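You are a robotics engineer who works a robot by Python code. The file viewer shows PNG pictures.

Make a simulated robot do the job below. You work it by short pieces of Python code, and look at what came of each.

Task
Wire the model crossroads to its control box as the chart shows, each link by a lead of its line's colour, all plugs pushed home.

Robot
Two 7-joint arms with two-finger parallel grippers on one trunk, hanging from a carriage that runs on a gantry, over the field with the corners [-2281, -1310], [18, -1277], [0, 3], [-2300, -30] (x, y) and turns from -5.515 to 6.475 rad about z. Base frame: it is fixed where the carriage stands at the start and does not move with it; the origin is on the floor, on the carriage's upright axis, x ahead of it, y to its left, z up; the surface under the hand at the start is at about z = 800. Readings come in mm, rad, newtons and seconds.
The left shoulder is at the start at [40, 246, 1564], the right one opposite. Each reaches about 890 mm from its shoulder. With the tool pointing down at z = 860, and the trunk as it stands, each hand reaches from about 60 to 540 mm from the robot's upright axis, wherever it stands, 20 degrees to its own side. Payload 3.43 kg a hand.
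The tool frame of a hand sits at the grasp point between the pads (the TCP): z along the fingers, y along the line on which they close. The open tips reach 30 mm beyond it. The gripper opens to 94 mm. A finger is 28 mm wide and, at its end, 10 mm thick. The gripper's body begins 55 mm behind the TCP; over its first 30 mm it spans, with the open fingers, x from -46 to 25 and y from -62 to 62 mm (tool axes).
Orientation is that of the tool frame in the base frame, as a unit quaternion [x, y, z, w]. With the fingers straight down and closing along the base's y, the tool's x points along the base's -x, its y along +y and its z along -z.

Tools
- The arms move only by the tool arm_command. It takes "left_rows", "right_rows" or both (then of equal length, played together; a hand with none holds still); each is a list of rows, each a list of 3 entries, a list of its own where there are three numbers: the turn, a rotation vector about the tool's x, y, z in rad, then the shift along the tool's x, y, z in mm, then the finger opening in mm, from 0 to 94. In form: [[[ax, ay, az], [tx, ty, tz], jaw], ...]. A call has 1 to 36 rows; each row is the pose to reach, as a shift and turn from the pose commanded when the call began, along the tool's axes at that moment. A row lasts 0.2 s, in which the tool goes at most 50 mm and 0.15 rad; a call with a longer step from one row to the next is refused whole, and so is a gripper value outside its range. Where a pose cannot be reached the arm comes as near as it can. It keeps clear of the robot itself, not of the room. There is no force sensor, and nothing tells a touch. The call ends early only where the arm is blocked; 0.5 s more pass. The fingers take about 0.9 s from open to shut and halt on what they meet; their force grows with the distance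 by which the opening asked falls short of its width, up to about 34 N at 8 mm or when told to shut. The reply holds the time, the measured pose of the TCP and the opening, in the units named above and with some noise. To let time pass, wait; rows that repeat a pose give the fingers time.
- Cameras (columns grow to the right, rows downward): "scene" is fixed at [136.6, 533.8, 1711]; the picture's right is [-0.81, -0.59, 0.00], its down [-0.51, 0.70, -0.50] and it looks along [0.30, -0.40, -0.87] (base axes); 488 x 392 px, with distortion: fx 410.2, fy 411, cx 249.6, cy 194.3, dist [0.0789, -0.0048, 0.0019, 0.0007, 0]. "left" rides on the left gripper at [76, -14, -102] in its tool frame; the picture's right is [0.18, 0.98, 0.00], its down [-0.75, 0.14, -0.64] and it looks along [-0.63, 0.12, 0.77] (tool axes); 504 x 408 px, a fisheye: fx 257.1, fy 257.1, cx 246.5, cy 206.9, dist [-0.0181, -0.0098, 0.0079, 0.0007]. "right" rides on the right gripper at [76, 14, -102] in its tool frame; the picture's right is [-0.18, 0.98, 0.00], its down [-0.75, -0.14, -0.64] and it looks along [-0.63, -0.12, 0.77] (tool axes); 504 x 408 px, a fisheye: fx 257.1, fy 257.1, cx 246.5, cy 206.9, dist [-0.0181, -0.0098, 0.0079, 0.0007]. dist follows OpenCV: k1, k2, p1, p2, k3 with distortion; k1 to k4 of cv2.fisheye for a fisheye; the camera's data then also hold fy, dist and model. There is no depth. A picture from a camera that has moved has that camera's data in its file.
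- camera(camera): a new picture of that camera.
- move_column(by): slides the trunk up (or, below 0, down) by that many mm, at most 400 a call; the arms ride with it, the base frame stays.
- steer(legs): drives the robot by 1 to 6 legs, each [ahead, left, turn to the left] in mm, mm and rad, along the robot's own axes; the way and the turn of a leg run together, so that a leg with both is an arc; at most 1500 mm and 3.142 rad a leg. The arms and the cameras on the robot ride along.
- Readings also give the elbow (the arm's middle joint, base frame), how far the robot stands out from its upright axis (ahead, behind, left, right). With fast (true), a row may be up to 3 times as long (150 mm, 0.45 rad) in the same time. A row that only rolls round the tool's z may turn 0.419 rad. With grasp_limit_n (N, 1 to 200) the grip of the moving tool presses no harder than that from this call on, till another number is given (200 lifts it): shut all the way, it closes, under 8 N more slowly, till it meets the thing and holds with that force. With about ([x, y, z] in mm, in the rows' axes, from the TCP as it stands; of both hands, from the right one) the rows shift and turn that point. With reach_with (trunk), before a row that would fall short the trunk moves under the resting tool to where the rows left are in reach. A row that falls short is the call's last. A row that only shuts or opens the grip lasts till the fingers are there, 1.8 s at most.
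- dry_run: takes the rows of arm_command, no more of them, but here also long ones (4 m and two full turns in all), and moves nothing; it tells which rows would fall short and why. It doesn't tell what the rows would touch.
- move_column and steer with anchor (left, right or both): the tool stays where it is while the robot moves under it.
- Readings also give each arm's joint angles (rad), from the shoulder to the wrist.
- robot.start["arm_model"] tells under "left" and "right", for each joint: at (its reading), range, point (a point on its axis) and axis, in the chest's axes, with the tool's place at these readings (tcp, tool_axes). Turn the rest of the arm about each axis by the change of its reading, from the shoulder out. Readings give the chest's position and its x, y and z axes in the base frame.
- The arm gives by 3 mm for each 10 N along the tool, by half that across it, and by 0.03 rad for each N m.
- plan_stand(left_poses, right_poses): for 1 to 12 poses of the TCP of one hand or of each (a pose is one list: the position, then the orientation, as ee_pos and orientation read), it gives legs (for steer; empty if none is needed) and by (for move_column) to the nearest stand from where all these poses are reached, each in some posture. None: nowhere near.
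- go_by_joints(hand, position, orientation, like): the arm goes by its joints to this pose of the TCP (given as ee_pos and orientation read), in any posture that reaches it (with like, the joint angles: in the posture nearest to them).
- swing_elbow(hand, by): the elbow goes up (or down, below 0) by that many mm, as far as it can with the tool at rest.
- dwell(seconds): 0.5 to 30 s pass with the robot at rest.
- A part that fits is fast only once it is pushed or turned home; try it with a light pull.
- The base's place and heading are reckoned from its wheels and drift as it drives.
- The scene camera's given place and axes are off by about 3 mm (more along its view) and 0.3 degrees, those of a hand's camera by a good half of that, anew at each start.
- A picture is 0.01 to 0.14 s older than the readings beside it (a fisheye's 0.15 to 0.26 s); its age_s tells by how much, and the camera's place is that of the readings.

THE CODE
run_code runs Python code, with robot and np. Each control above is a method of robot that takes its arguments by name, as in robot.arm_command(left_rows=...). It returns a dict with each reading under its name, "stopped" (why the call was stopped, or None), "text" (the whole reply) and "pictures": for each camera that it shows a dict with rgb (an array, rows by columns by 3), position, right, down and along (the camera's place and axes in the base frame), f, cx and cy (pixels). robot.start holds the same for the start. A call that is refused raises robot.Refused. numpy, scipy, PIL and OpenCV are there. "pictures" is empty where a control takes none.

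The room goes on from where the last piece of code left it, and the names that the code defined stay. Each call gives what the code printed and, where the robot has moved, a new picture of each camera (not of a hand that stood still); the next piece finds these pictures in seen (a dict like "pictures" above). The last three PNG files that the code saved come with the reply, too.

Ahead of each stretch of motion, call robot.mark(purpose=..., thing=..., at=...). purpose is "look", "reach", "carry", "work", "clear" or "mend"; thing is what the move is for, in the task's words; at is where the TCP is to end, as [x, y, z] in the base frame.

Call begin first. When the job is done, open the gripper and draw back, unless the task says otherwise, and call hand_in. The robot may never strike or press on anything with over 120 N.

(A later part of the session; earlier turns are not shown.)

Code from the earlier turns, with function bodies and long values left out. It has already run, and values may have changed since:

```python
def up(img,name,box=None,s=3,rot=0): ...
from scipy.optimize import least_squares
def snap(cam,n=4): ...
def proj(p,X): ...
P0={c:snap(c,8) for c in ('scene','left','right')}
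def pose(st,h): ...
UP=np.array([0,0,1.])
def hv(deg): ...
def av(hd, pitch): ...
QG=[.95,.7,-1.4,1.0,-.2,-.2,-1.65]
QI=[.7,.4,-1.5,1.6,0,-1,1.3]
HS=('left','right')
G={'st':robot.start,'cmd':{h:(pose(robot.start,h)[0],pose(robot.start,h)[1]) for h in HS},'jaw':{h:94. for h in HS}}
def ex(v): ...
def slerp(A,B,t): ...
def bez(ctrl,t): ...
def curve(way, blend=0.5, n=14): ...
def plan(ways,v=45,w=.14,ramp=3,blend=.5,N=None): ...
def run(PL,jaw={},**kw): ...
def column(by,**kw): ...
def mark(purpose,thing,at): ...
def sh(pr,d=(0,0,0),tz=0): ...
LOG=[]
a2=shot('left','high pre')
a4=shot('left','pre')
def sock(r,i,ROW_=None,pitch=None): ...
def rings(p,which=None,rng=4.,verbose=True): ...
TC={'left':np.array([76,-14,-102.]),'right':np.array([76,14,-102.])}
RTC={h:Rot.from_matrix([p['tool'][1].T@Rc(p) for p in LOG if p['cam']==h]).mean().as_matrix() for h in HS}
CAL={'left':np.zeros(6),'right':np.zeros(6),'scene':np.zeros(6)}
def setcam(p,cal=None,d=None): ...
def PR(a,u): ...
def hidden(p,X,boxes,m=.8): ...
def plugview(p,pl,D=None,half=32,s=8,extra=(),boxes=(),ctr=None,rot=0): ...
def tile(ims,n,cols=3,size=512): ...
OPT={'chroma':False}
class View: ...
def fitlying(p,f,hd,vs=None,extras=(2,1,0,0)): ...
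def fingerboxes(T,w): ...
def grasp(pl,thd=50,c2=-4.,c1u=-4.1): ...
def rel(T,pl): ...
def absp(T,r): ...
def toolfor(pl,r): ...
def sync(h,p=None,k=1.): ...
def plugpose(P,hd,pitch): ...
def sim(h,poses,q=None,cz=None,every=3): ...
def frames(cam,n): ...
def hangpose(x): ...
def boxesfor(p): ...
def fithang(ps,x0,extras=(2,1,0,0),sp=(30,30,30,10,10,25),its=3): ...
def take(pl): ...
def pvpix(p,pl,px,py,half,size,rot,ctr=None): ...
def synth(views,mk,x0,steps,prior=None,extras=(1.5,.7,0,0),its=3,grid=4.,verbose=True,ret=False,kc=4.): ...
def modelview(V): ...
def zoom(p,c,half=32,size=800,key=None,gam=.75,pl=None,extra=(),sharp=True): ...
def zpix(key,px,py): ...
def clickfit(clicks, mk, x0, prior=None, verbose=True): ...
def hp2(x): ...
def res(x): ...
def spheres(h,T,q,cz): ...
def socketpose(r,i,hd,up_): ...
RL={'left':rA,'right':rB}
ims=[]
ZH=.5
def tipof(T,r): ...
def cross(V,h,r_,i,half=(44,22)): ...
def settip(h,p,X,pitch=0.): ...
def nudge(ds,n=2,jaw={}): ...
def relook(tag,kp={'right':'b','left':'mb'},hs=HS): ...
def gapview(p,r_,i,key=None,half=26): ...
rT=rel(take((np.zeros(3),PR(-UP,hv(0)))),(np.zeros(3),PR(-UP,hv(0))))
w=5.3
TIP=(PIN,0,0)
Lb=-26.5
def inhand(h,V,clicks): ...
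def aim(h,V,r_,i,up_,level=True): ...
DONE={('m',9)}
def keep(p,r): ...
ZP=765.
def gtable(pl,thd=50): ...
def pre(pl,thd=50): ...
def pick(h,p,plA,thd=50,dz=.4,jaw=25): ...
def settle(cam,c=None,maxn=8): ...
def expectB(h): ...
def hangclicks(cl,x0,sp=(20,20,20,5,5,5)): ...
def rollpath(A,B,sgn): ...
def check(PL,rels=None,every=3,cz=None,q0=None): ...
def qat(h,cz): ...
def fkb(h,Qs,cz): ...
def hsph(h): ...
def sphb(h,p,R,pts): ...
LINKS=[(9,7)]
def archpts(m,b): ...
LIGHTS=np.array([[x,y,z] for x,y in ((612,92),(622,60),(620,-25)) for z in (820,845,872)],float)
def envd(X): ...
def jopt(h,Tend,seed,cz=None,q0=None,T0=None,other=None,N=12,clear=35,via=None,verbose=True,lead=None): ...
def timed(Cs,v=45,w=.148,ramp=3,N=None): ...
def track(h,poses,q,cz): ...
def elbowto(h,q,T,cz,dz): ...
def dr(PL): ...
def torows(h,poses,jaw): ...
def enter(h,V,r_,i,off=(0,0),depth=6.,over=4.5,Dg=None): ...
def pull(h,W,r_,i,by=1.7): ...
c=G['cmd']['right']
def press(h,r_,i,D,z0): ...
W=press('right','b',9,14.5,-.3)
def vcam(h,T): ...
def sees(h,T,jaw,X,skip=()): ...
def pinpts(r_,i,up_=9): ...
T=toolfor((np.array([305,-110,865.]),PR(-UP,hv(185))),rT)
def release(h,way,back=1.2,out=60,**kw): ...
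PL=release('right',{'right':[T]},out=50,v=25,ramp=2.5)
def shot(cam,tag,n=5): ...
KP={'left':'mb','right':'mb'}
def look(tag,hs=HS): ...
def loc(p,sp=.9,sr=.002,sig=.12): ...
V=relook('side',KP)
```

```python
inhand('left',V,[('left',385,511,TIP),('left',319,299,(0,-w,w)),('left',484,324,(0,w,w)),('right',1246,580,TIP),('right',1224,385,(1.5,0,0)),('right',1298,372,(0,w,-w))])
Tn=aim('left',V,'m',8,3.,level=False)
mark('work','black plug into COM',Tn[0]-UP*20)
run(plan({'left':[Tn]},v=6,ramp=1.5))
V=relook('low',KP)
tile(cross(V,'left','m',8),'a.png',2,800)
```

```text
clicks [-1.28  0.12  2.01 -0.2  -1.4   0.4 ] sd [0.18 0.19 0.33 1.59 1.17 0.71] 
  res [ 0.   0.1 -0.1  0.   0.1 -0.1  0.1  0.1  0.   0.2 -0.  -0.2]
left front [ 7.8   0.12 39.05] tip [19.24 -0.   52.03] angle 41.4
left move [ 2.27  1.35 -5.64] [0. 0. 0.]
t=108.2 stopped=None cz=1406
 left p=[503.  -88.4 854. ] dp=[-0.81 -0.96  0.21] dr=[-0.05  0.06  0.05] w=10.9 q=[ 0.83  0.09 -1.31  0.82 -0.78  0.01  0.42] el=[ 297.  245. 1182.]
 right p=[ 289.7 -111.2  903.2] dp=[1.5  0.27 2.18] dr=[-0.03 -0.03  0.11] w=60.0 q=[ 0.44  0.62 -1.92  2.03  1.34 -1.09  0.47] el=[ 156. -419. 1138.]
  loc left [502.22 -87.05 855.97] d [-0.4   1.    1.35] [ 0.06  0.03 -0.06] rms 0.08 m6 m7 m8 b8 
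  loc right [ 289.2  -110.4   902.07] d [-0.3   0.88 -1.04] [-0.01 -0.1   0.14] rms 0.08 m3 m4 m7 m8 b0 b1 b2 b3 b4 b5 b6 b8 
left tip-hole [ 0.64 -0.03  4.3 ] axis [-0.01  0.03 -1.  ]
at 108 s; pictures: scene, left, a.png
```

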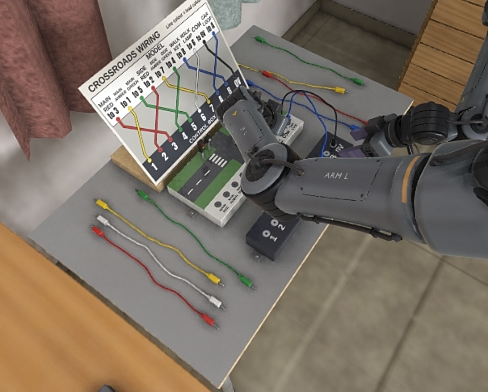

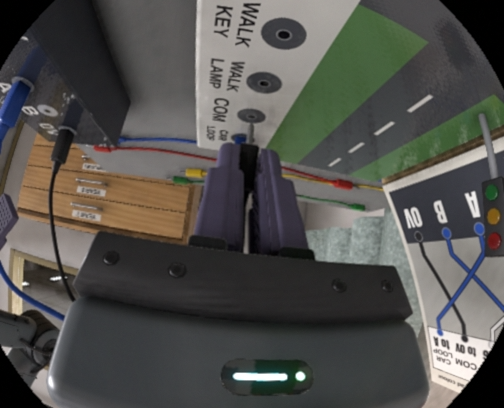

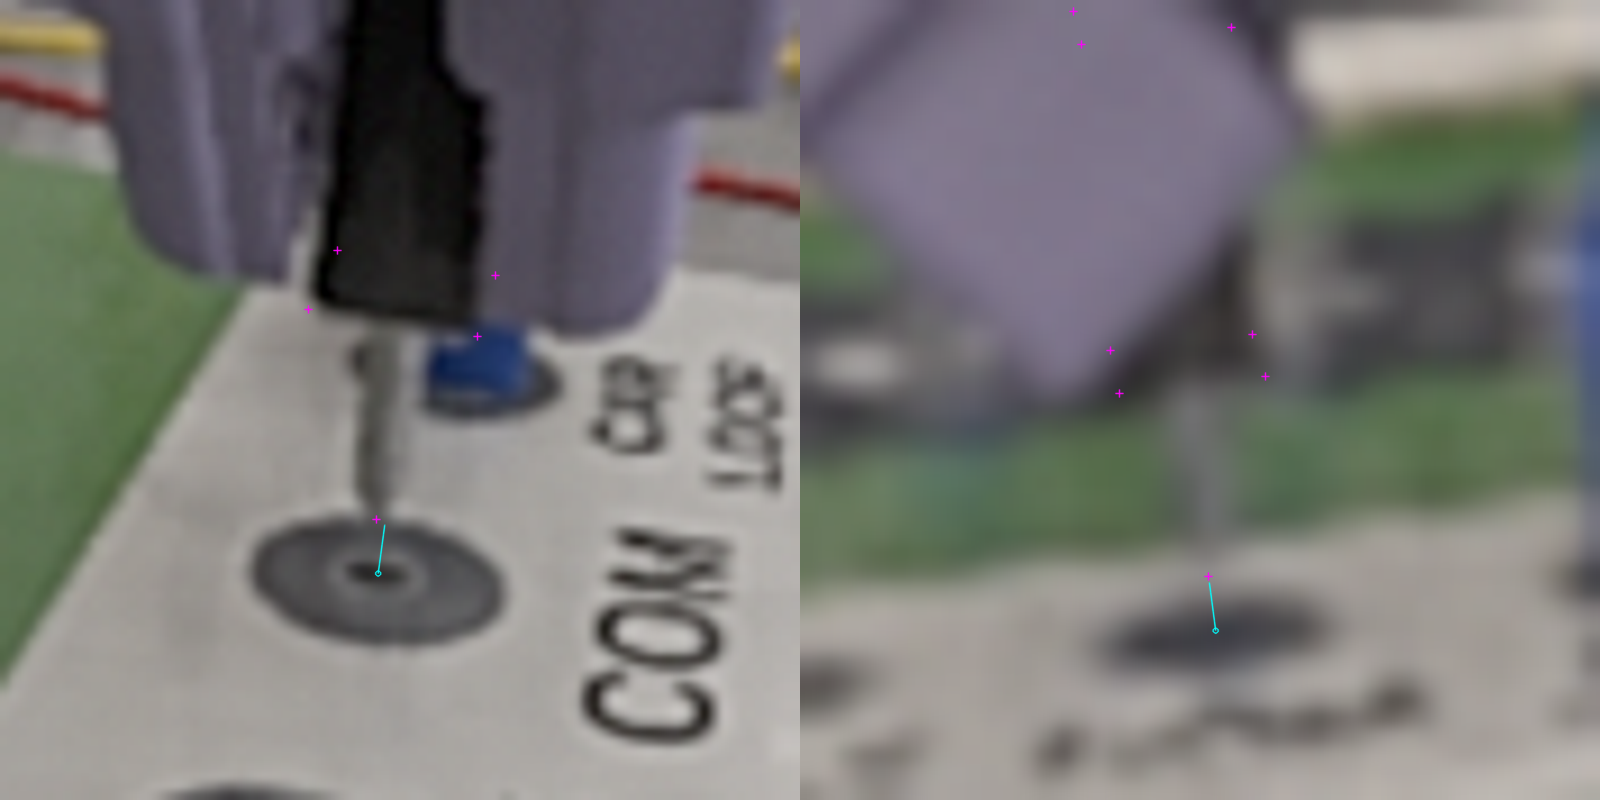

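```python
def enter(h,V,r_,i,off=(0,0),depth=8.,over=4.6):
    e=tipof(V[h]['T'],RL[h])-sock(r_,i)-UP*ZH+np.r_[off,0]; c=G['cmd'][h]; l=np.r_[-e[:2],0]; D=e[2]+depth; DONE.add((r_,i))
    zr=lambda:(G['st'][h+'_ee_pos'][2]-G['cmd'][h][0][2]); z0=(V[h]['T'][0][2]+V[h]['T0'][0][2])/2-c[0][2]
    run({h:[sh(c,l-UP*D*.05),sh(c,l-UP*D*.3),sh(c,l-UP*D*.65),sh(c,l-UP*D)]})
    lag=zr()-z0; print('lag after entering %.1f'%lag); G['z0']=z0
    if lag>4.2: print('NOT FOLLOWING'); return None
    return press(h,r_,i,17.2-depth+over,z0)
def pull(h,W,r_,i,by=1.7):
    nudge({h:[0,0,W['give']+by]},3); U=relook('pull',KP); print('rose by',U[h]['T'][0]-W[h]['T'][0],'reading %.1f'%(G['st'][h+'_ee_pos'][2]-W[h]['tool'][0][2]))
    o=[x for x in HS if x!=h][0]
    tile([gapview(W[h],r_,i),gapview(U[h],r_,i),gapview(U[o],r_,i,half=22)],'a.png',3,530); return U
W=enter('left',V,'m',8)
if W and 2.5<W['give']<8: V=pull('left',W,'m',8)
```

```text
t=109.3 stopped=None cz=1406
 left p=[502.2 -88.5 843. ] dp=[-0.97 -1.08  1.5 ] dr=[-0.1   0.31  0.04] w=10.9 q=[ 0.83  0.06 -1.33  0.75 -0.77  0.04  0.39] el=[ 296.  235. 1180.]
 right p=[ 289.3 -111.1  903. ] dp=[1.1  0.37 1.98] dr=[-0.03 -0.03  0.11] w=60.0 q=[ 0.44  0.62 -1.92  2.03  1.34 -1.09  0.47] el=[ 155. -418. 1137.]
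lag after entering 0.0
t=110.5 stopped=None cz=1406
 left p=[501.6 -87.8 835.6] dp=[-1.57 -0.38  7.9 ] dr=[-0.46  0.35 -0.32] w=10.9 q=[ 0.83  0.03 -1.34  0.69 -0.76  0.08  0.36] el=[ 296.  226. 1177.]
 right p=[ 290.2 -109.4  901.7] dp=[2.   2.07 0.68] dr=[-0.03 -0.03  0.11] w=60.0 q=[ 0.44  0.62 -1.92  2.03  1.34 -1.09  0.48] el=[ 155. -418. 1137.]
  loc left [501.85 -86.35 834.56] d [-0.38  0.52  0.08] [ 0.07  0.04 -0.08] rms 0.09 m6 m7 b8 
  loc right [ 288.65 -110.05  901.81] d [-1.1  -0.22  0.75] [-0.03 -0.08  0.06] rms 0.07 m1 m3 m4 b0 b1 b2 b3 b4 b5 b6 b8 
pressed: tip [ -0.19   0.23 -16.96] give 5.8
t=111.3 stopped=None cz=1404
 left p=[501.5 -88.1 835.7] dp=[-1.67 -0.68  0.46] dr=[-0.05  0.3  -0.21] w=10.9 q=[ 0.82  0.04 -1.33  0.71 -0.76  0.06  0.37] el=[ 297.  228. 1182.]
 right p=[ 289.4 -111.1  901.5] dp=[1.2  0.37 0.48] dr=[-0.03 -0.03  0.11] w=60.0 q=[ 0.44  0.62 -1.92  2.03  1.34 -1.09  0.47] el=[ 154. -420. 1137.]
  loc left [501.82 -86.17 834.8 ] d [ 0.11  1.25 -0.93] [ 0.03  0.14 -0.01] rms 0.08 m6 m7 b8 
  loc right [ 288.54 -110.49  901.6 ] d [-0.41 -0.07  0.11] [ 0.01 -0.07  0.13] rms 0.07 m3 m4 b0 b1 b2 b3 b4 b5 b6 b8 
rose by [-0.04  0.19  0.23] reading 0.1
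at 111 s; pictures: scene, left, a.png
```

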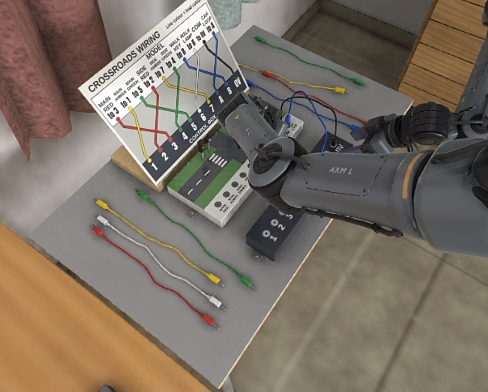

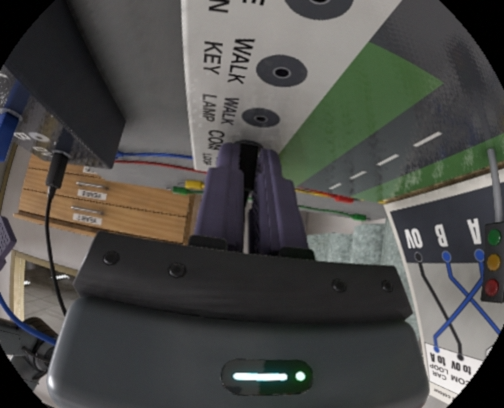

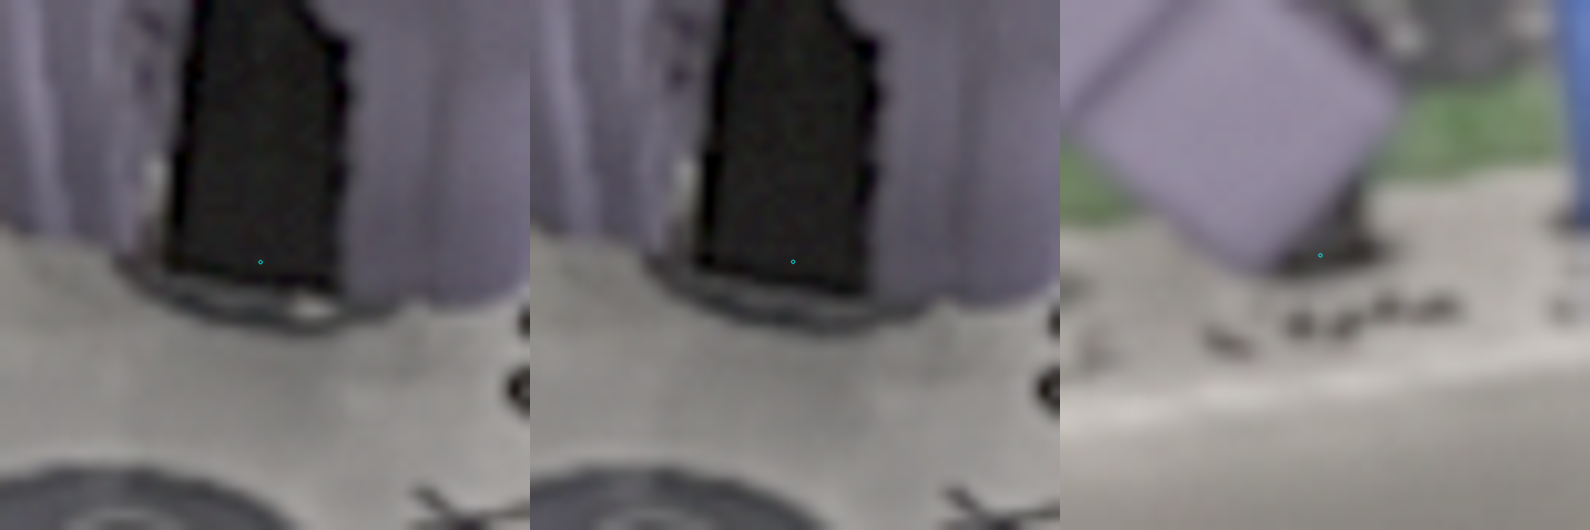

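```python
OPT['col']='white'; x,plA=fitlying(a2 if False else a4,(734,376),1,extras=(1.5,.7,0))
def leave(h,Tend,seed,back=1.2,out=50,other=None,via=None,**kw):
    c=G['cmd'][h]; c0=sh(c,(0,0,-back)); c1=sh(c0,(0,0,4),-out)
    C=jopt(h,Tend,seed,T0=c1,other=other,via=via,**kw); k=6
    return c0,curve([c0,c1,C[k]],.5)[:-1]+C[k:]
DZ=80; plA=plugpose((735,376,ZP),1,0)
waitR=toolfor((np.array([405,60,905.]),PR(-UP,hv(205))),rT)
c0,Cl=leave('left',sh(pre(plA),(0,0,DZ)),QG)
Cr=jopt('right',sh(waitR,(0,0,DZ)),QI,other=Cl)
PL=timed({'left':Cl,'right':Cr}); PL={'left':[c0,c0]+PL['left'],'right':[G['cmd']['right']]*2+PL['right']}
def check(PL,rels=None,every=4,cz=None):
    cz=cz or G['st']['chest position'][2]; n=len(next(iter(PL.values()))); Ob=np.concatenate([archpts(*l) for l in LINKS]+[LIGHTS]); D={}
    for h in HS:
        o=track(h,PL.get(h,[G['cmd'][h]]*n),qat(h,cz) if abs(cz-G['st']['chest position'][2])>3 else G['st'][h+'_joint angles'],cz); Qs=np.array([x[0] for x in o]); X,r=sphb(h,*fkb(h,Qs,cz))
        D[h]=(Qs,X,r,[x[1] for x in o],[x[2] for x in o],np.minimum(np.linalg.norm(X[:,:,None]-Ob,axis=-1).min(2)-r-3,envd(X)-r).min(1))
    gap=(np.linalg.norm(D['left'][1][:,:,None]-D['right'][1][:,None],axis=-1)-D['left'][2][:,None]-D['right'][2]).min((1,2))
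    for i in list(range(0,n-1,every))+[n-1]:
        s=''.join(' | %s %s'%(PL[h][i][0].round(),D[h][0][i].round(1)) for h in PL)
        if rels:
            e=[absp(PL[h][i] if h in PL else G['cmd'][h],rels[h]) for h in HS]; e=[f-R[:,0]*36 for f,R in e]; s+=' span %.0f'%np.linalg.norm(e[0]-e[1])
        print(i,s)
    for h in PL: print(h,'err %.0f margin %.2f clear'%(max(D[h][3]),min(D[h][4])),D[h][5].round().astype(int))
    print('rows',n,'gap',int(gap.min()))
check(PL); print(dr(PL))
```

```text
fit [733.99 378.02   1.19] sd [0.04 0.04 0.18] res ['10.5'] last 0.1
   [502. -55. 876.] [ 0.82  0.22 -1.27  1.01 -0.84 -0.04  0.45] clear 13 other 144
   [523. -13. 889.] [ 0.83  0.36 -1.32  1.19 -0.72 -0.11  0.01] clear 37 other 181
   [539.  33. 882.] [ 0.83  0.47 -1.39  1.29 -0.57 -0.22 -0.41] clear 34 other 220
   [600. 153. 875.] [ 0.84  0.59 -1.4   1.25 -0.42 -0.32 -0.7 ] clear 31 other 304
   [617. 232. 886.] [ 0.84  0.7  -1.39  1.27 -0.38 -0.34 -0.96] clear 33 other 355
   [642. 304. 897.] [ 0.84  0.76 -1.39  1.23 -0.26 -0.35 -1.28] clear 67 other 400
   [673. 375. 915.] [ 0.85  0.79 -1.41  1.14 -0.09 -0.37 -1.64] clear 122 other 444
   [ 288. -111.  901.] [ 0.36  0.64 -1.82  2.03  1.31 -1.06  0.43] clear 37 other 125
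   [283. -75. 913.] [ 0.34  0.63 -1.74  2.09  1.1  -1.11  0.47] clear 35 other 126
   [295. -44. 931.] [ 0.33  0.6  -1.65  2.11  0.94 -1.15  0.5 ] clear 37 other 119
   [317. -17. 951.] [ 0.33  0.56 -1.56  2.11  0.81 -1.19  0.5 ] clear 46 other 112
   [342.   8. 973.] [ 0.34  0.49 -1.46  2.09  0.69 -1.23  0.5 ] clear 69 other 163
   [366.  31. 996.] [ 0.34  0.42 -1.36  2.07  0.58 -1.27  0.47] clear 85 other 219
   [ 390.   53. 1021.] [ 0.35  0.33 -1.27  2.03  0.48 -1.34  0.43] clear 113 other 258
0  | [503. -87. 834.] [ 0.8  0.  -1.3  0.7 -0.8  0.1  0.4] | [ 288. -111.  901.] [ 0.4  0.6 -1.9  2.   1.3 -1.1  0.5]
4  | [506. -48. 879.] [ 0.8  0.2 -1.3  1.  -0.8 -0.   0.4] | [286. -97. 905.] [ 0.5  0.6 -1.9  2.1  1.3 -1.1  0.5]
8  | [527.  -1. 889.] [ 0.9  0.4 -1.4  1.2 -0.6 -0.1 -0. ] | [287. -60. 921.] [ 0.5  0.6 -1.9  2.1  1.  -1.2  0.6]
12  | [555.  73. 871.] [ 0.9  0.5 -1.6  1.3 -0.4 -0.2 -0.4] | [310. -25. 945.] [ 0.5  0.6 -1.7  2.1  0.8 -1.2  0.7]
16  | [614. 203. 882.] [ 1.   0.7 -1.7  1.3 -0.3 -0.3 -0.7] | [340.   6. 971.] [ 0.4  0.5 -1.6  2.1  0.6 -1.2  0.7]
20  | [646. 312. 899.] [ 1.1  0.8 -1.8  1.2 -0.1 -0.3 -1. ] | [ 370.   35. 1000.] [ 0.4  0.4 -1.4  2.1  0.4 -1.3  0.6]
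24  | [673. 375. 915.] [ 1.1  0.8 -2.   1.1  0.  -0.4 -1.3] | [ 390.   53. 1021.] [ 0.4  0.4 -1.3  2.   0.3 -1.4  0.6]
left err 0 margin 0.44 clear [-20 -20 -15   4  22  30  35  37  38  37  36  30  26   2  19  36  34  33  36  52  74  93 112 121 122]
right err 0 margin 0.12 clear [ 37  37  37  39  38  37  37  37  37  38  39  40  43  48  55  62  69  74  78  84  91  99 108 114 115]
rows 25 gap 124
every row is in reach
at 111 s; pictures: scene
```

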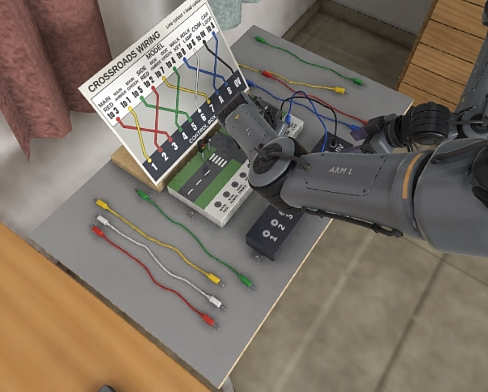

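```python
bump=lambda d:(lambda t,p,R:(p+np.array(d,float)*np.sin(np.pi*t),R))
LIGHTS=np.array([[x,y,z] for x,y in ((612,92),(622,60),(620,-25),(618,20)) for z in (820,845,872)],float)
c0,Cl=leave('left',sh(pre(plA),(0,0,DZ)),QG,via=bump((-60,0,70)),N=14,clear=45,verbose=False)
Cr=jopt('right',sh(waitR,(0,0,DZ)),QI,other=Cl,verbose=False)
PL=timed({'left':Cl,'right':Cr}); PL={'left':[c0,c0]+PL['left'],'right':[G['cmd']['right']]*2+PL['right']}
check(PL); print(dr(PL))
```

```text
0  | [503. -87. 834.] [ 0.8  0.  -1.3  0.7 -0.8  0.1  0.4] | [ 288. -111.  901.] [ 0.4  0.6 -1.9  2.   1.3 -1.1  0.5]
4  | [505. -41. 881.] [ 0.8  0.3 -1.3  1.1 -0.8 -0.1  0.4] | [285. -96. 905.] [ 0.5  0.6 -1.9  2.1  1.3 -1.1  0.5]
8  | [521.  55. 908.] [ 0.9  0.5 -1.4  1.4 -0.7 -0.2  0.1] | [288. -57. 923.] [ 0.5  0.6 -1.8  2.1  1.  -1.2  0.6]
12  | [545. 154. 913.] [ 0.9  0.7 -1.5  1.5 -0.6 -0.3 -0.3] | [314. -21. 948.] [ 0.5  0.6 -1.7  2.1  0.8 -1.2  0.7]
16  | [596. 246. 910.] [ 1.   0.8 -1.6  1.4 -0.3 -0.4 -0.8] | [345.  11. 976.] [ 0.4  0.5 -1.5  2.1  0.6 -1.3  0.7]
20  | [652. 337. 911.] [ 1.1  0.8 -1.8  1.2 -0.1 -0.4 -1.2] | [ 377.   41. 1007.] [ 0.4  0.4 -1.3  2.1  0.4 -1.3  0.6]
23  | [673. 375. 915.] [ 1.1  0.8 -1.8  1.1 -0.  -0.4 -1.4] | [ 390.   53. 1021.] [ 0.4  0.4 -1.3  2.   0.3 -1.4  0.6]
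left err 0 margin 0.44 clear [-20 -20 -15   4  27  36  45  51  55  58  48  46  55  67  69  70  65  60  66  81  97 114 122 122]
right err 0 margin 0.12 clear [ 37  37  37  39  38  37  37  37  37  38  39  41  46  52  60  67  73  77  83  90  99 108 114 115]
rows 24 gap 124
every row is in reach
at 111 s; pictures: scene
```

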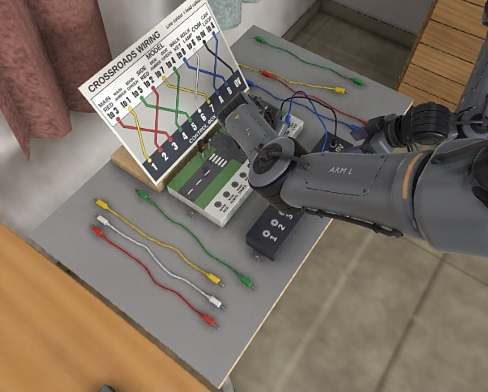

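```python
mark('reach','far plug of the white lead',gtable(plA)[0])
run(PL,{'left':24,'right':50})
column(-DZ)
p=setcam(shot('left','white pre'))
x,plA=fitlying(p,(734,377),1,extras=(2.5,1.5,.7,0,0))
tile([plugview(p,plA,half=40),p['rgb']],'a.png',2,800)
```

```text
t=116.6 stopped=None cz=1404
 left p=[673.7 374.9 916.5] dp=[ 1.02 -0.01  1.44] dr=[ 0.24 -0.05  0.12] w=23.8 q=[ 1.09  0.78 -1.86  1.14 -0.02 -0.36 -1.35] el=[ 272.  462. 1278.]
 right p=[ 390.4   53.6 1023.3] dp=[0.68 0.72 2.28] dr=[0.34 0.31 0.22] w=49.6 q=[ 0.36  0.34 -1.24  2.04  0.33 -1.35  0.55] el=[ 163. -333. 1098.]
t=118.1 stopped=None cz=1325
 left p=[673.9 374.1 836.9] dp=[ 1.22 -0.81  1.84] dr=[ 0.24 -0.05  0.12] w=23.8 q=[ 1.09  0.78 -1.86  1.14 -0.02 -0.36 -1.35] el=[ 268.  459. 1198.]
 right p=[391.7  53.6 941.8] dp=[1.98 0.72 0.78] dr=[0.38 0.17 0.23] w=49.6 q=[ 0.37  0.35 -1.24  2.04  0.3  -1.35  0.6 ] el=[ 169. -333. 1024.]
 fit [733.57 378.62   0.91] sd [0.05 0.04 0.15] res ['13.0'] last 0.0
at 118 s; pictures: scene, right, left, a.png
```

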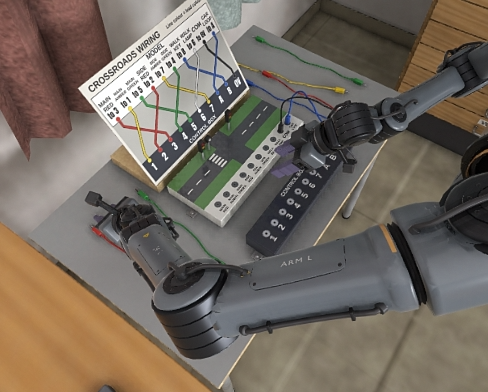

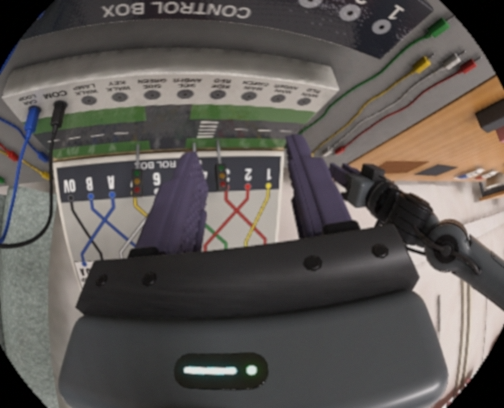

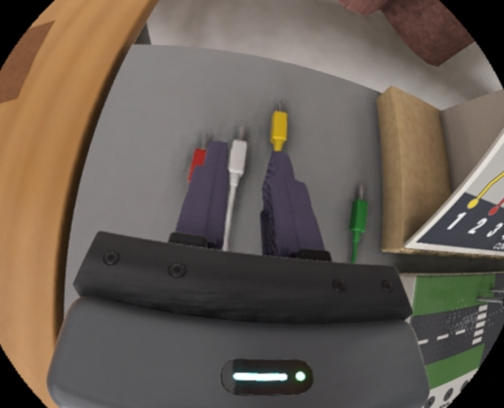

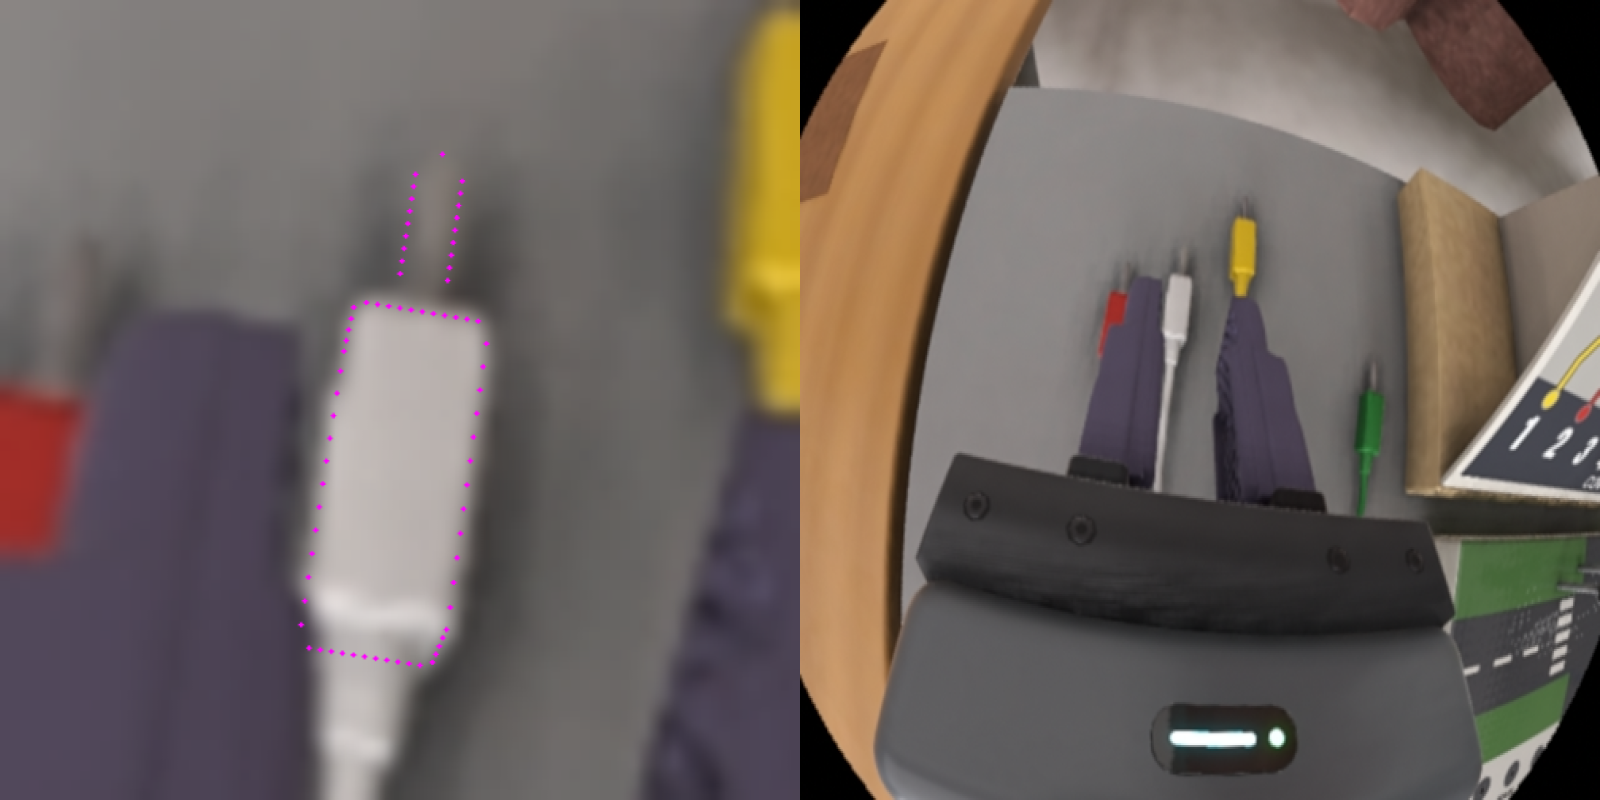

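```python
def gtable(pl,thd=50): return grasp((np.r_[pl[0][:2],ZP],pl[1]),thd,c2=-5.2,c1u=-3.3)
q=pick('left',p,(plA[0]+[0,-1.2,0],plA[1]),jaw=22); pl=absp(q['T'],RL['left'])
tile([zoom(q,proj(q,pl[0])[0],44,key=('left','left'),pl=pl)],'a.png',1,600)
def rc(t): t=np.clip(t,0,1); return t-np.sin(2*np.pi*t)/(2*np.pi)
def liftplan(h,P1,ctrl,hd,pitch=20,n1=20,n2=16,ov=3):
    f0,R0=absp(G['cmd'][h],RL[h]); P1=np.array(P1,float); R1=PR(*av(hd*.15,pitch)); R2=PR(*av(hd,pitch)); out=[]; C=[(P1,R1)]+[(np.array(c,float),slerp(R1,R2,(k+1)/len(ctrl))) for k,c in enumerate(ctrl)]
    for k in range(1,n1+n2-ov+1):
        sz=.8*rc(k/n1)+.2*np.sin(np.pi/2*min(1,k/n1))**2; sx=rc((k-1.5)/(n1-3.5)); s2=rc((k-n1+ov)/n2); p2,Rb=bez(C,s2)
        p=f0+(P1-f0)*[sx,sx,sz]+p2-P1; p[2]=f0[2]+(P1[2]-f0[2])*sz+(C[-1][0][2]-P1[2])*rc((k-n1+ov)/(n2*.55))
        out.append(toolfor((p,Rb@R1.T@slerp(R0,R1,sx)),RL[h]))
    st=np.linalg.norm(np.diff([G['cmd'][h][0]]+[o[0] for o in out],axis=0),axis=1); print('max step',st.max())
    return {h:out}
PL=liftplan('left',(525,375,1140),[(560,115,1215)],-30,n1=18,n2=15); check(PL); print(dr(PL))
```

```text
t=120.2 stopped=None cz=1325
 left p=[698.5 374.3 790.9] dp=[ 1.14 -2.55 -0.06] dr=[ 0.06 -0.05 -0.5 ] w=11.0 q=[ 1.    0.59 -1.85  0.79  0.03 -0.2  -1.34] el=[ 288.  410. 1157.]
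 right p=[390.   54.8 942.9] dp=[0.28 1.92 1.88] dr=[0.34 0.16 0.34] w=49.6 q=[ 0.36  0.35 -1.24  2.04  0.29 -1.34  0.59] el=[ 166. -332. 1022.]
[698.44 375.65 790.95] [ 3.48  0.   43.69]
max step 47.71408092776026
0  | [697. 377. 792.] [ 1.   0.6 -1.9  0.8  0.  -0.2 -1.3]
4  | [679. 377. 840.] [ 1.1  0.8 -1.9  1.1  0.  -0.3 -1.4]
8  | [582. 378. 971.] [ 1.2  1.2 -1.9  1.8  0.2 -0.6 -1.6]
12  | [ 494.  379. 1103.] [ 1.3  1.6 -1.8  2.3  0.2 -0.6 -1.7]
16  | [ 483.  375. 1157.] [ 1.4  1.7 -1.7  2.4  0.  -0.6 -1.6]
20  | [ 495.  305. 1218.] [ 1.5  1.6 -1.6  2.4 -0.4 -0.6 -1.4]
24  | [ 515.  184. 1227.] [ 1.5  1.3 -1.5  2.4 -0.4 -0.6 -1.3]
28  | [ 523.  137. 1227.] [ 1.5  1.2 -1.5  2.3 -0.4 -0.6 -1.3]
29  | [ 524.  136. 1227.] [ 1.5  1.2 -1.5  2.3 -0.4 -0.6 -1.3]
left err 0 margin 0.08 clear [ -1   3  12  26  47  74 107 143 176 207 238 266 288 304 313 317 319 320 321 319 316 311 307 304 301 298 297 296 295 295]
rows 30 gap 172
every row is in reach
at 120 s; pictures: scene, left, a.png
```

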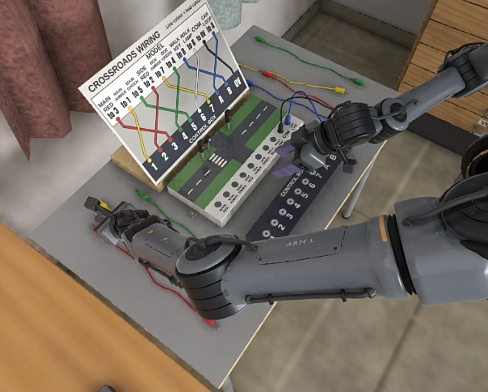

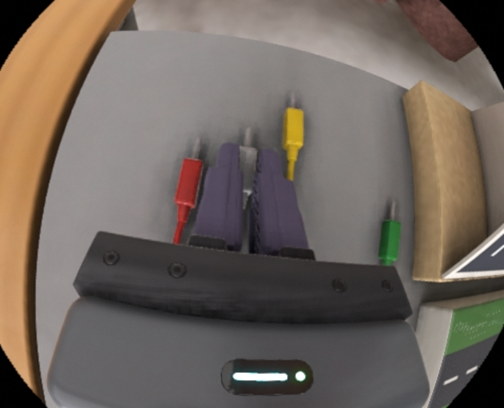

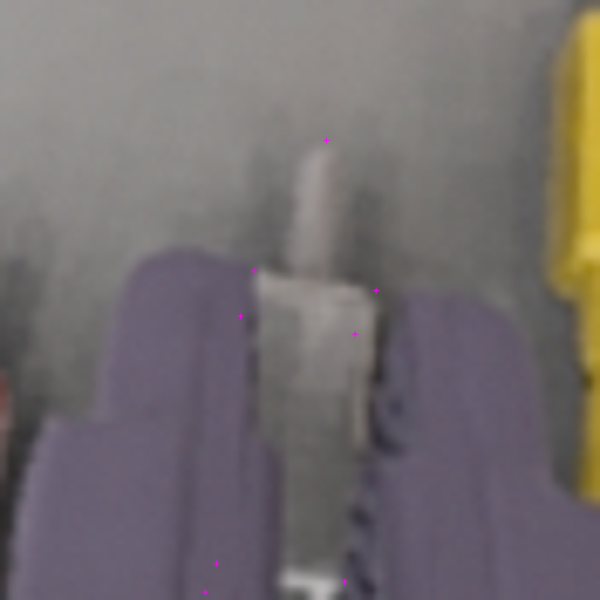

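```python
import inspect
print(len(PL['left']),PL['left'][0][0],PL['left'][-1][0], list(PL))
cz=G['st']['chest position'][2]
mark('carry','white lead',PL['left'][-1][0])
r=run(PL)
print(expectB('left'))
```

```text
30 [697.36 376.85 791.86] [ 523.58  136.38 1226.71] ['left']
t=126.5 stopped=None cz=1326
 left p=[ 522.8  136.1 1227.2] dp=[-0.78 -0.28  0.49] dr=[ 0.11 -0.12  0.1 ] w=11.0 q=[ 1.51  1.15 -1.51  2.33 -0.45 -0.62 -1.33] el=[ 209.  543. 1318.]
 right p=[389.9  54.7 943.1] dp=[0.18 1.82 2.08] dr=[0.38 0.17 0.23] w=49.6 q=[ 0.36  0.35 -1.24  2.04  0.29 -1.34  0.59] el=[ 168. -334. 1024.]
(array([486.39, 157.5 , 864.  ]), np.float64(-30.000000000000018))
at 127 s; pictures: scene, left
```

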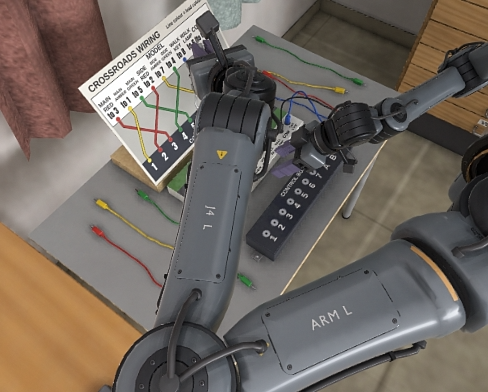

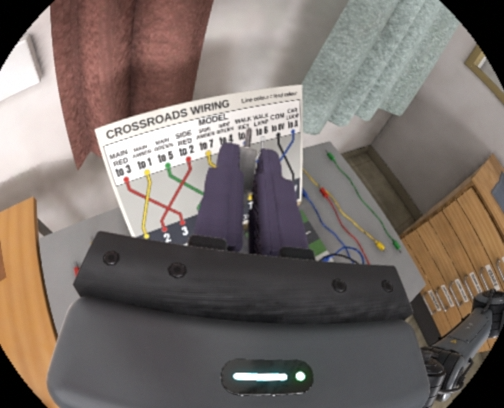

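```python
B0,hd0=expectB('left')
ps=[]
for k in range(4):
    r=robot.camera(camera='right'); ps.append(r['pictures']['right']); print(r['clock'])
V=relook('hang',KP,('right',))
p=V['right']; c=proj(p,B0)[0]; print(c)
up(p['rgb'],'b.png',None,2)
ims=[]
for q in ps:
    q2=dict(p); q2['rgb']=q['rgb']; ims.append(zoom(q2,c,60,500,key='t'))
tile(ims,'a.png',4,400)
```

```text
Traceback (most recent call last):
  File "code89", line 4, in <module>
    r=robot.camera(camera='right'); ps.append(r['pictures']['right']); print(r['clock'])
                                                                             ~^^^^^^^^^
KeyError: 'clock'
at 128 s; pictures: none, as the robot has not moved
```

```python
ps=[]
for k in range(4):
    r=robot.camera(camera='right'); ps.append(r['pictures']['right'])
V=relook('hang',KP,('right',))
p=V['right']; c=proj(p,B0)[0]; print(c)
up(p['rgb'],'b.png',None,2)
ims=[]
for q in ps:
    q2=dict(p); q2['rgb']=q['rgb']; ims.append(zoom(q2,c,60,500,key='t'))
tile(ims,'a.png',4,400)
```

```text
loc right [390.22  54.1  941.63] d [-0.01 -0.32 -1.06] [ 0.01 -0.04  0.03] rms 0.06 m0 m1 m2 m3 m4 m5 m6 m7 b0 
[301.8  142.44]
at 128 s; pictures: b.png, a.png
```

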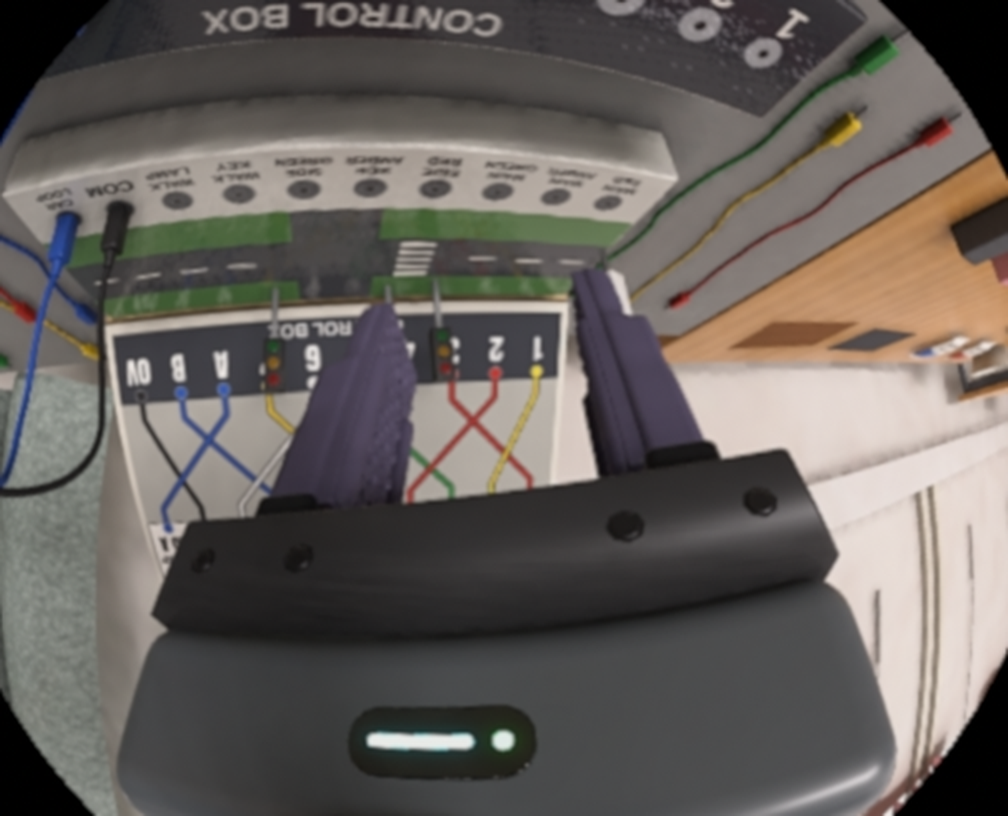

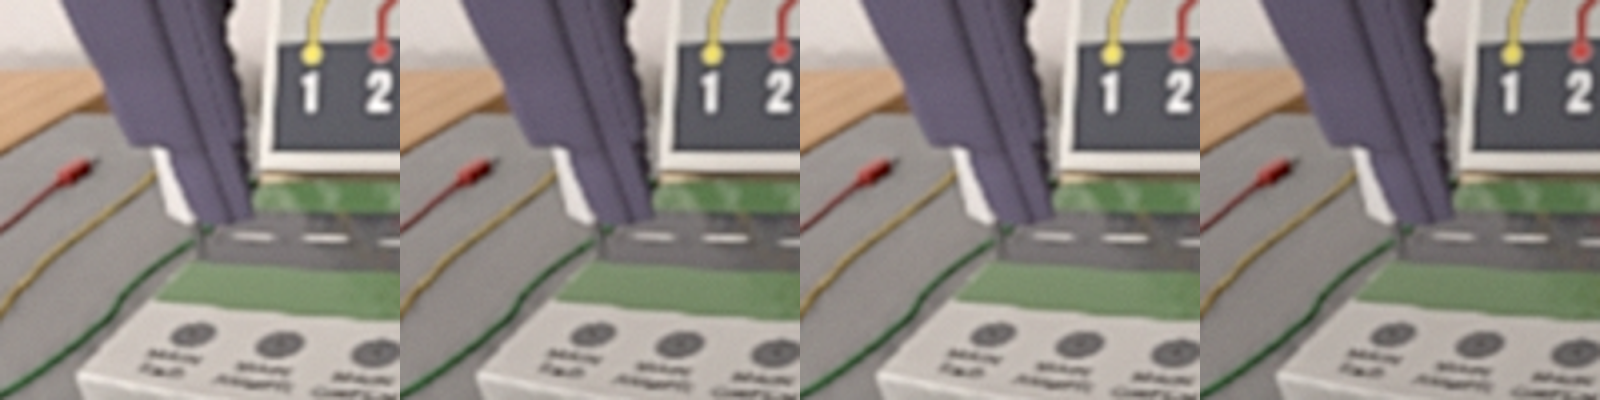

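```python
x0=np.r_[B0,0,0,240]
T=take(hangpose(x0)); Tp=sh(T,(0,0,0),-42)
print(T[0],Tp[0])
PL=plan({'right':[Tp]},v=30,w=.12)
check(PL); print(dr(PL))
```

```text
[477.96 142.9  900.02] [464.46 119.52 932.19]
0  | [391.  54. 941.] [ 0.4  0.3 -1.2  2.   0.3 -1.3  0.6]
4  | [433.  91. 936.] [ 0.1  0.  -0.6  1.9 -0.4 -1.2  0.3]
8  | [464. 120. 932.] [ 0.2 -0.2 -0.4  1.6 -0.8 -1.2  0.2]
right err 0 margin 0.19 clear [64 67 75 77 63 50 41 36 35]
rows 9 gap 118
every row is in reach
at 128 s; pictures: scene
```

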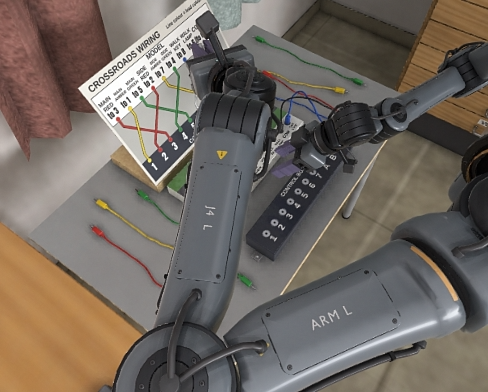

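```python
check(plan({'right':[Tp,T]},v=30,w=.12))
mark('reach','white lead\'s hanging plug',Tp[0])
run(PL,{'right':[50,48,46,44,42,40,40]})
V=relook('hang',KP,('right',))
p=V['right']; 
tile([zoom(p,proj(p,B0+UP*6)[0],45,800,key='h',pl=hangpose(x0))],'a.png',1,800)
```

```text
0  | [391.  54. 941.] [ 0.4  0.3 -1.2  2.   0.3 -1.3  0.6]
4  | [434.  92. 936.] [ 0.1  0.  -0.6  1.9 -0.4 -1.2  0.3]
8  | [477. 141. 903.] [ 0.2 -0.2 -0.5  1.5 -0.6 -1.1  0.1]
9  | [478. 143. 900.] [ 0.2 -0.2 -0.5  1.5 -0.6 -1.1  0.1]
right err 0 margin 0.22 clear [64 67 75 76 61 48 38 30 27 27]
rows 10 gap 123
t=130.7 stopped=None cz=1325
 left p=[ 522.9  136.3 1227.4] dp=[-0.68 -0.08  0.69] dr=[ 0.08 -0.11 -0.06] w=11.0 q=[ 1.54  1.15 -1.54  2.34 -0.44 -0.61 -1.32] el=[ 206.  543. 1320.]
 right p=[463.8 120.4 934.6] dp=[-0.66  0.88  2.41] dr=[0.02 0.17 0.06] w=39.5 q=[ 0.27 -0.09 -0.51  1.62 -0.92 -1.08  0.47] el=[ 154. -204. 1010.]
  loc right [464.76 120.73 934.73] d [0.63 0.14 0.6 ] [ 0.06 -0.03 -0.04] rms 0.11 m0 m1 m2 m3
at 131 s; pictures: scene, right, a.png
```

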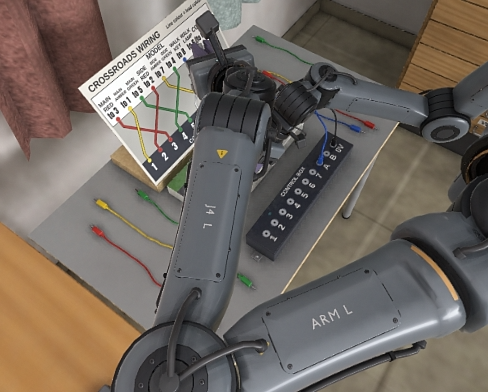

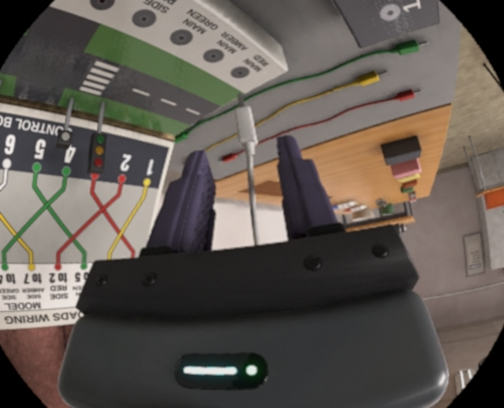

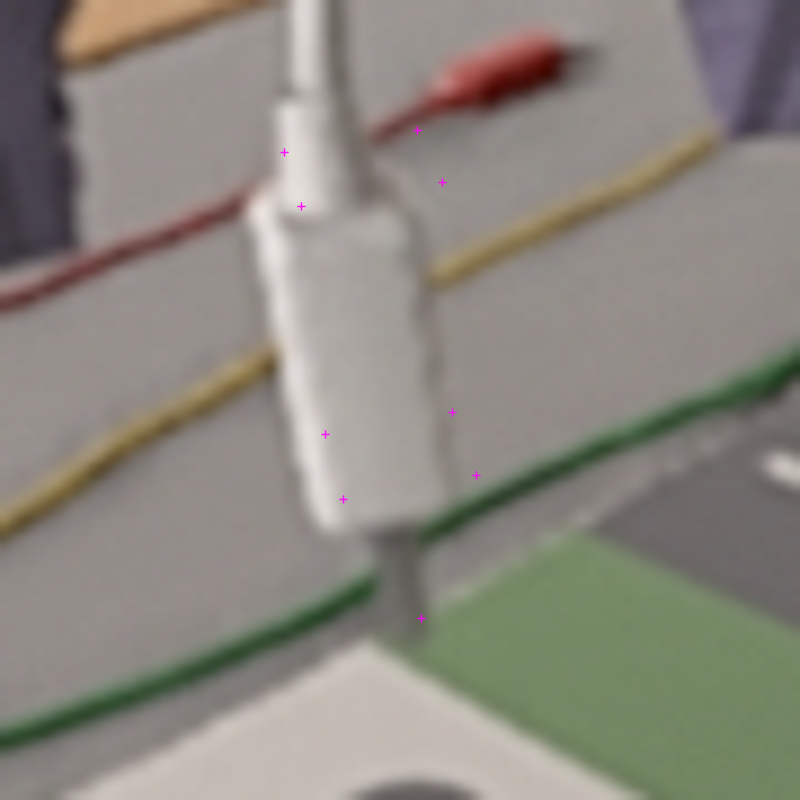

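```python
pprev=[q for q in LOG if q['cam']=='right' and q['tag']=='hang'][-2]
xB=hangclicks([('h',407,645,TIP),('h',330,530,(0,-w,w)),('h',452,513,(0,w,w)),('h',275,228,(Lb,-w,w)),('h',415,212,(Lb,w,w))],x0)
xF=fithang([p,pprev],xB,extras=(1,.5,0))
p2=setcam(shot('right','hang2'),d=p['d'])
tile([zoom(p2,proj(p,B0+UP*6)[0],45,800,key='h1',pl=hangpose(xF)),zoom(pprev,proj(pprev,B0)[0],25,800,key='h0',pl=hangpose(xF))],'a.png',2,800)
```

```text
clicks [481.47 153.42 865.2   -0.1   -0.43 236.37] sd [1.99 2.88 2.23 1.8  1.35 3.64] 
  res [-0.  -0.5  0.9  0.4 -0.3  0.7  0.  -0.5 -0.1  0. ]
 fit [481.5  153.09 864.78  -7.81  -1.25 224.97] sd [0.26 0.26 0.23 0.95 0.69 1.21] res ['15.6', '15.0'] last 0.3
at 131 s; pictures: a.png
```

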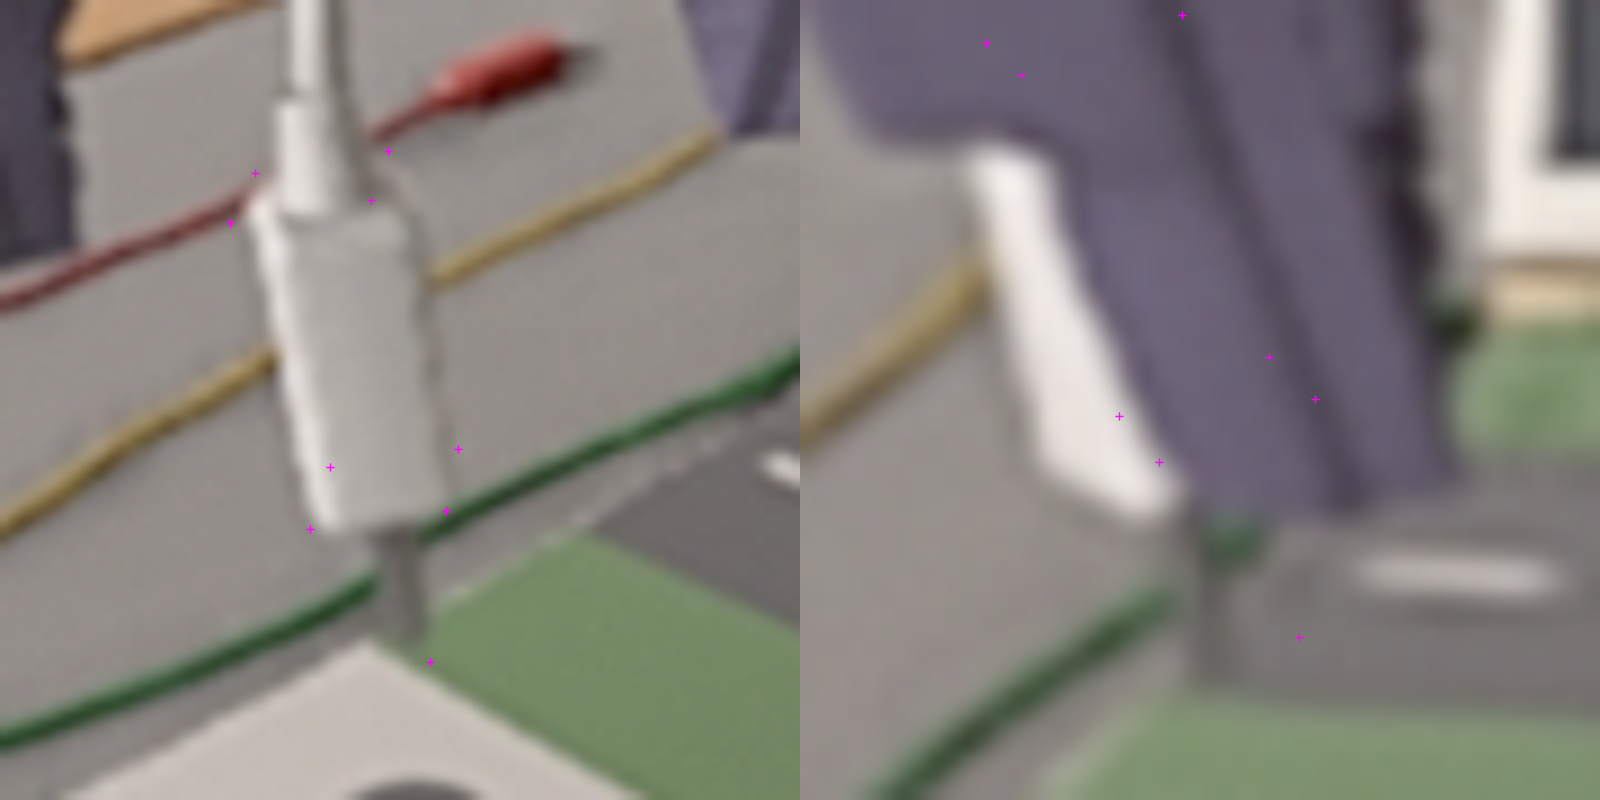

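```python
xB=hangclicks([('h',407,645,TIP),('h',332,532,(0,-w,w)),('h',452,513,(0,w,w)),('h',278,228,(Lb,-w,w)),('h',415,212,(Lb,w,w)),('h',250,200,(Lb,-w,-w)),
 ('h0',1224,685,TIP),('h0',1140,525,(0,-w,w)),('h0',1040,468,(0,-w,-w))],x0)
tile([zoom(p2,proj(p,B0+UP*6)[0],45,800,key='h1',pl=hangpose(xB)),zoom(pprev,proj(pprev,B0)[0],25,800,key='h0',pl=hangpose(xB))],'a.png',2,800)
```

```text
clicks [486.87 162.16 858.43  -5.08   1.65 246.01] sd [0.69 0.81 0.58 1.19 1.11 2.18] 
  res [ 0.2 -0.9  0.1  0.5 -0.   1.7 -0.2 -1.5  0.9 -0.1 -0.5 -0.3  0.1  0.5  0.1  2.  -0.7 -0.1]
at 131 s; pictures: a.png
```

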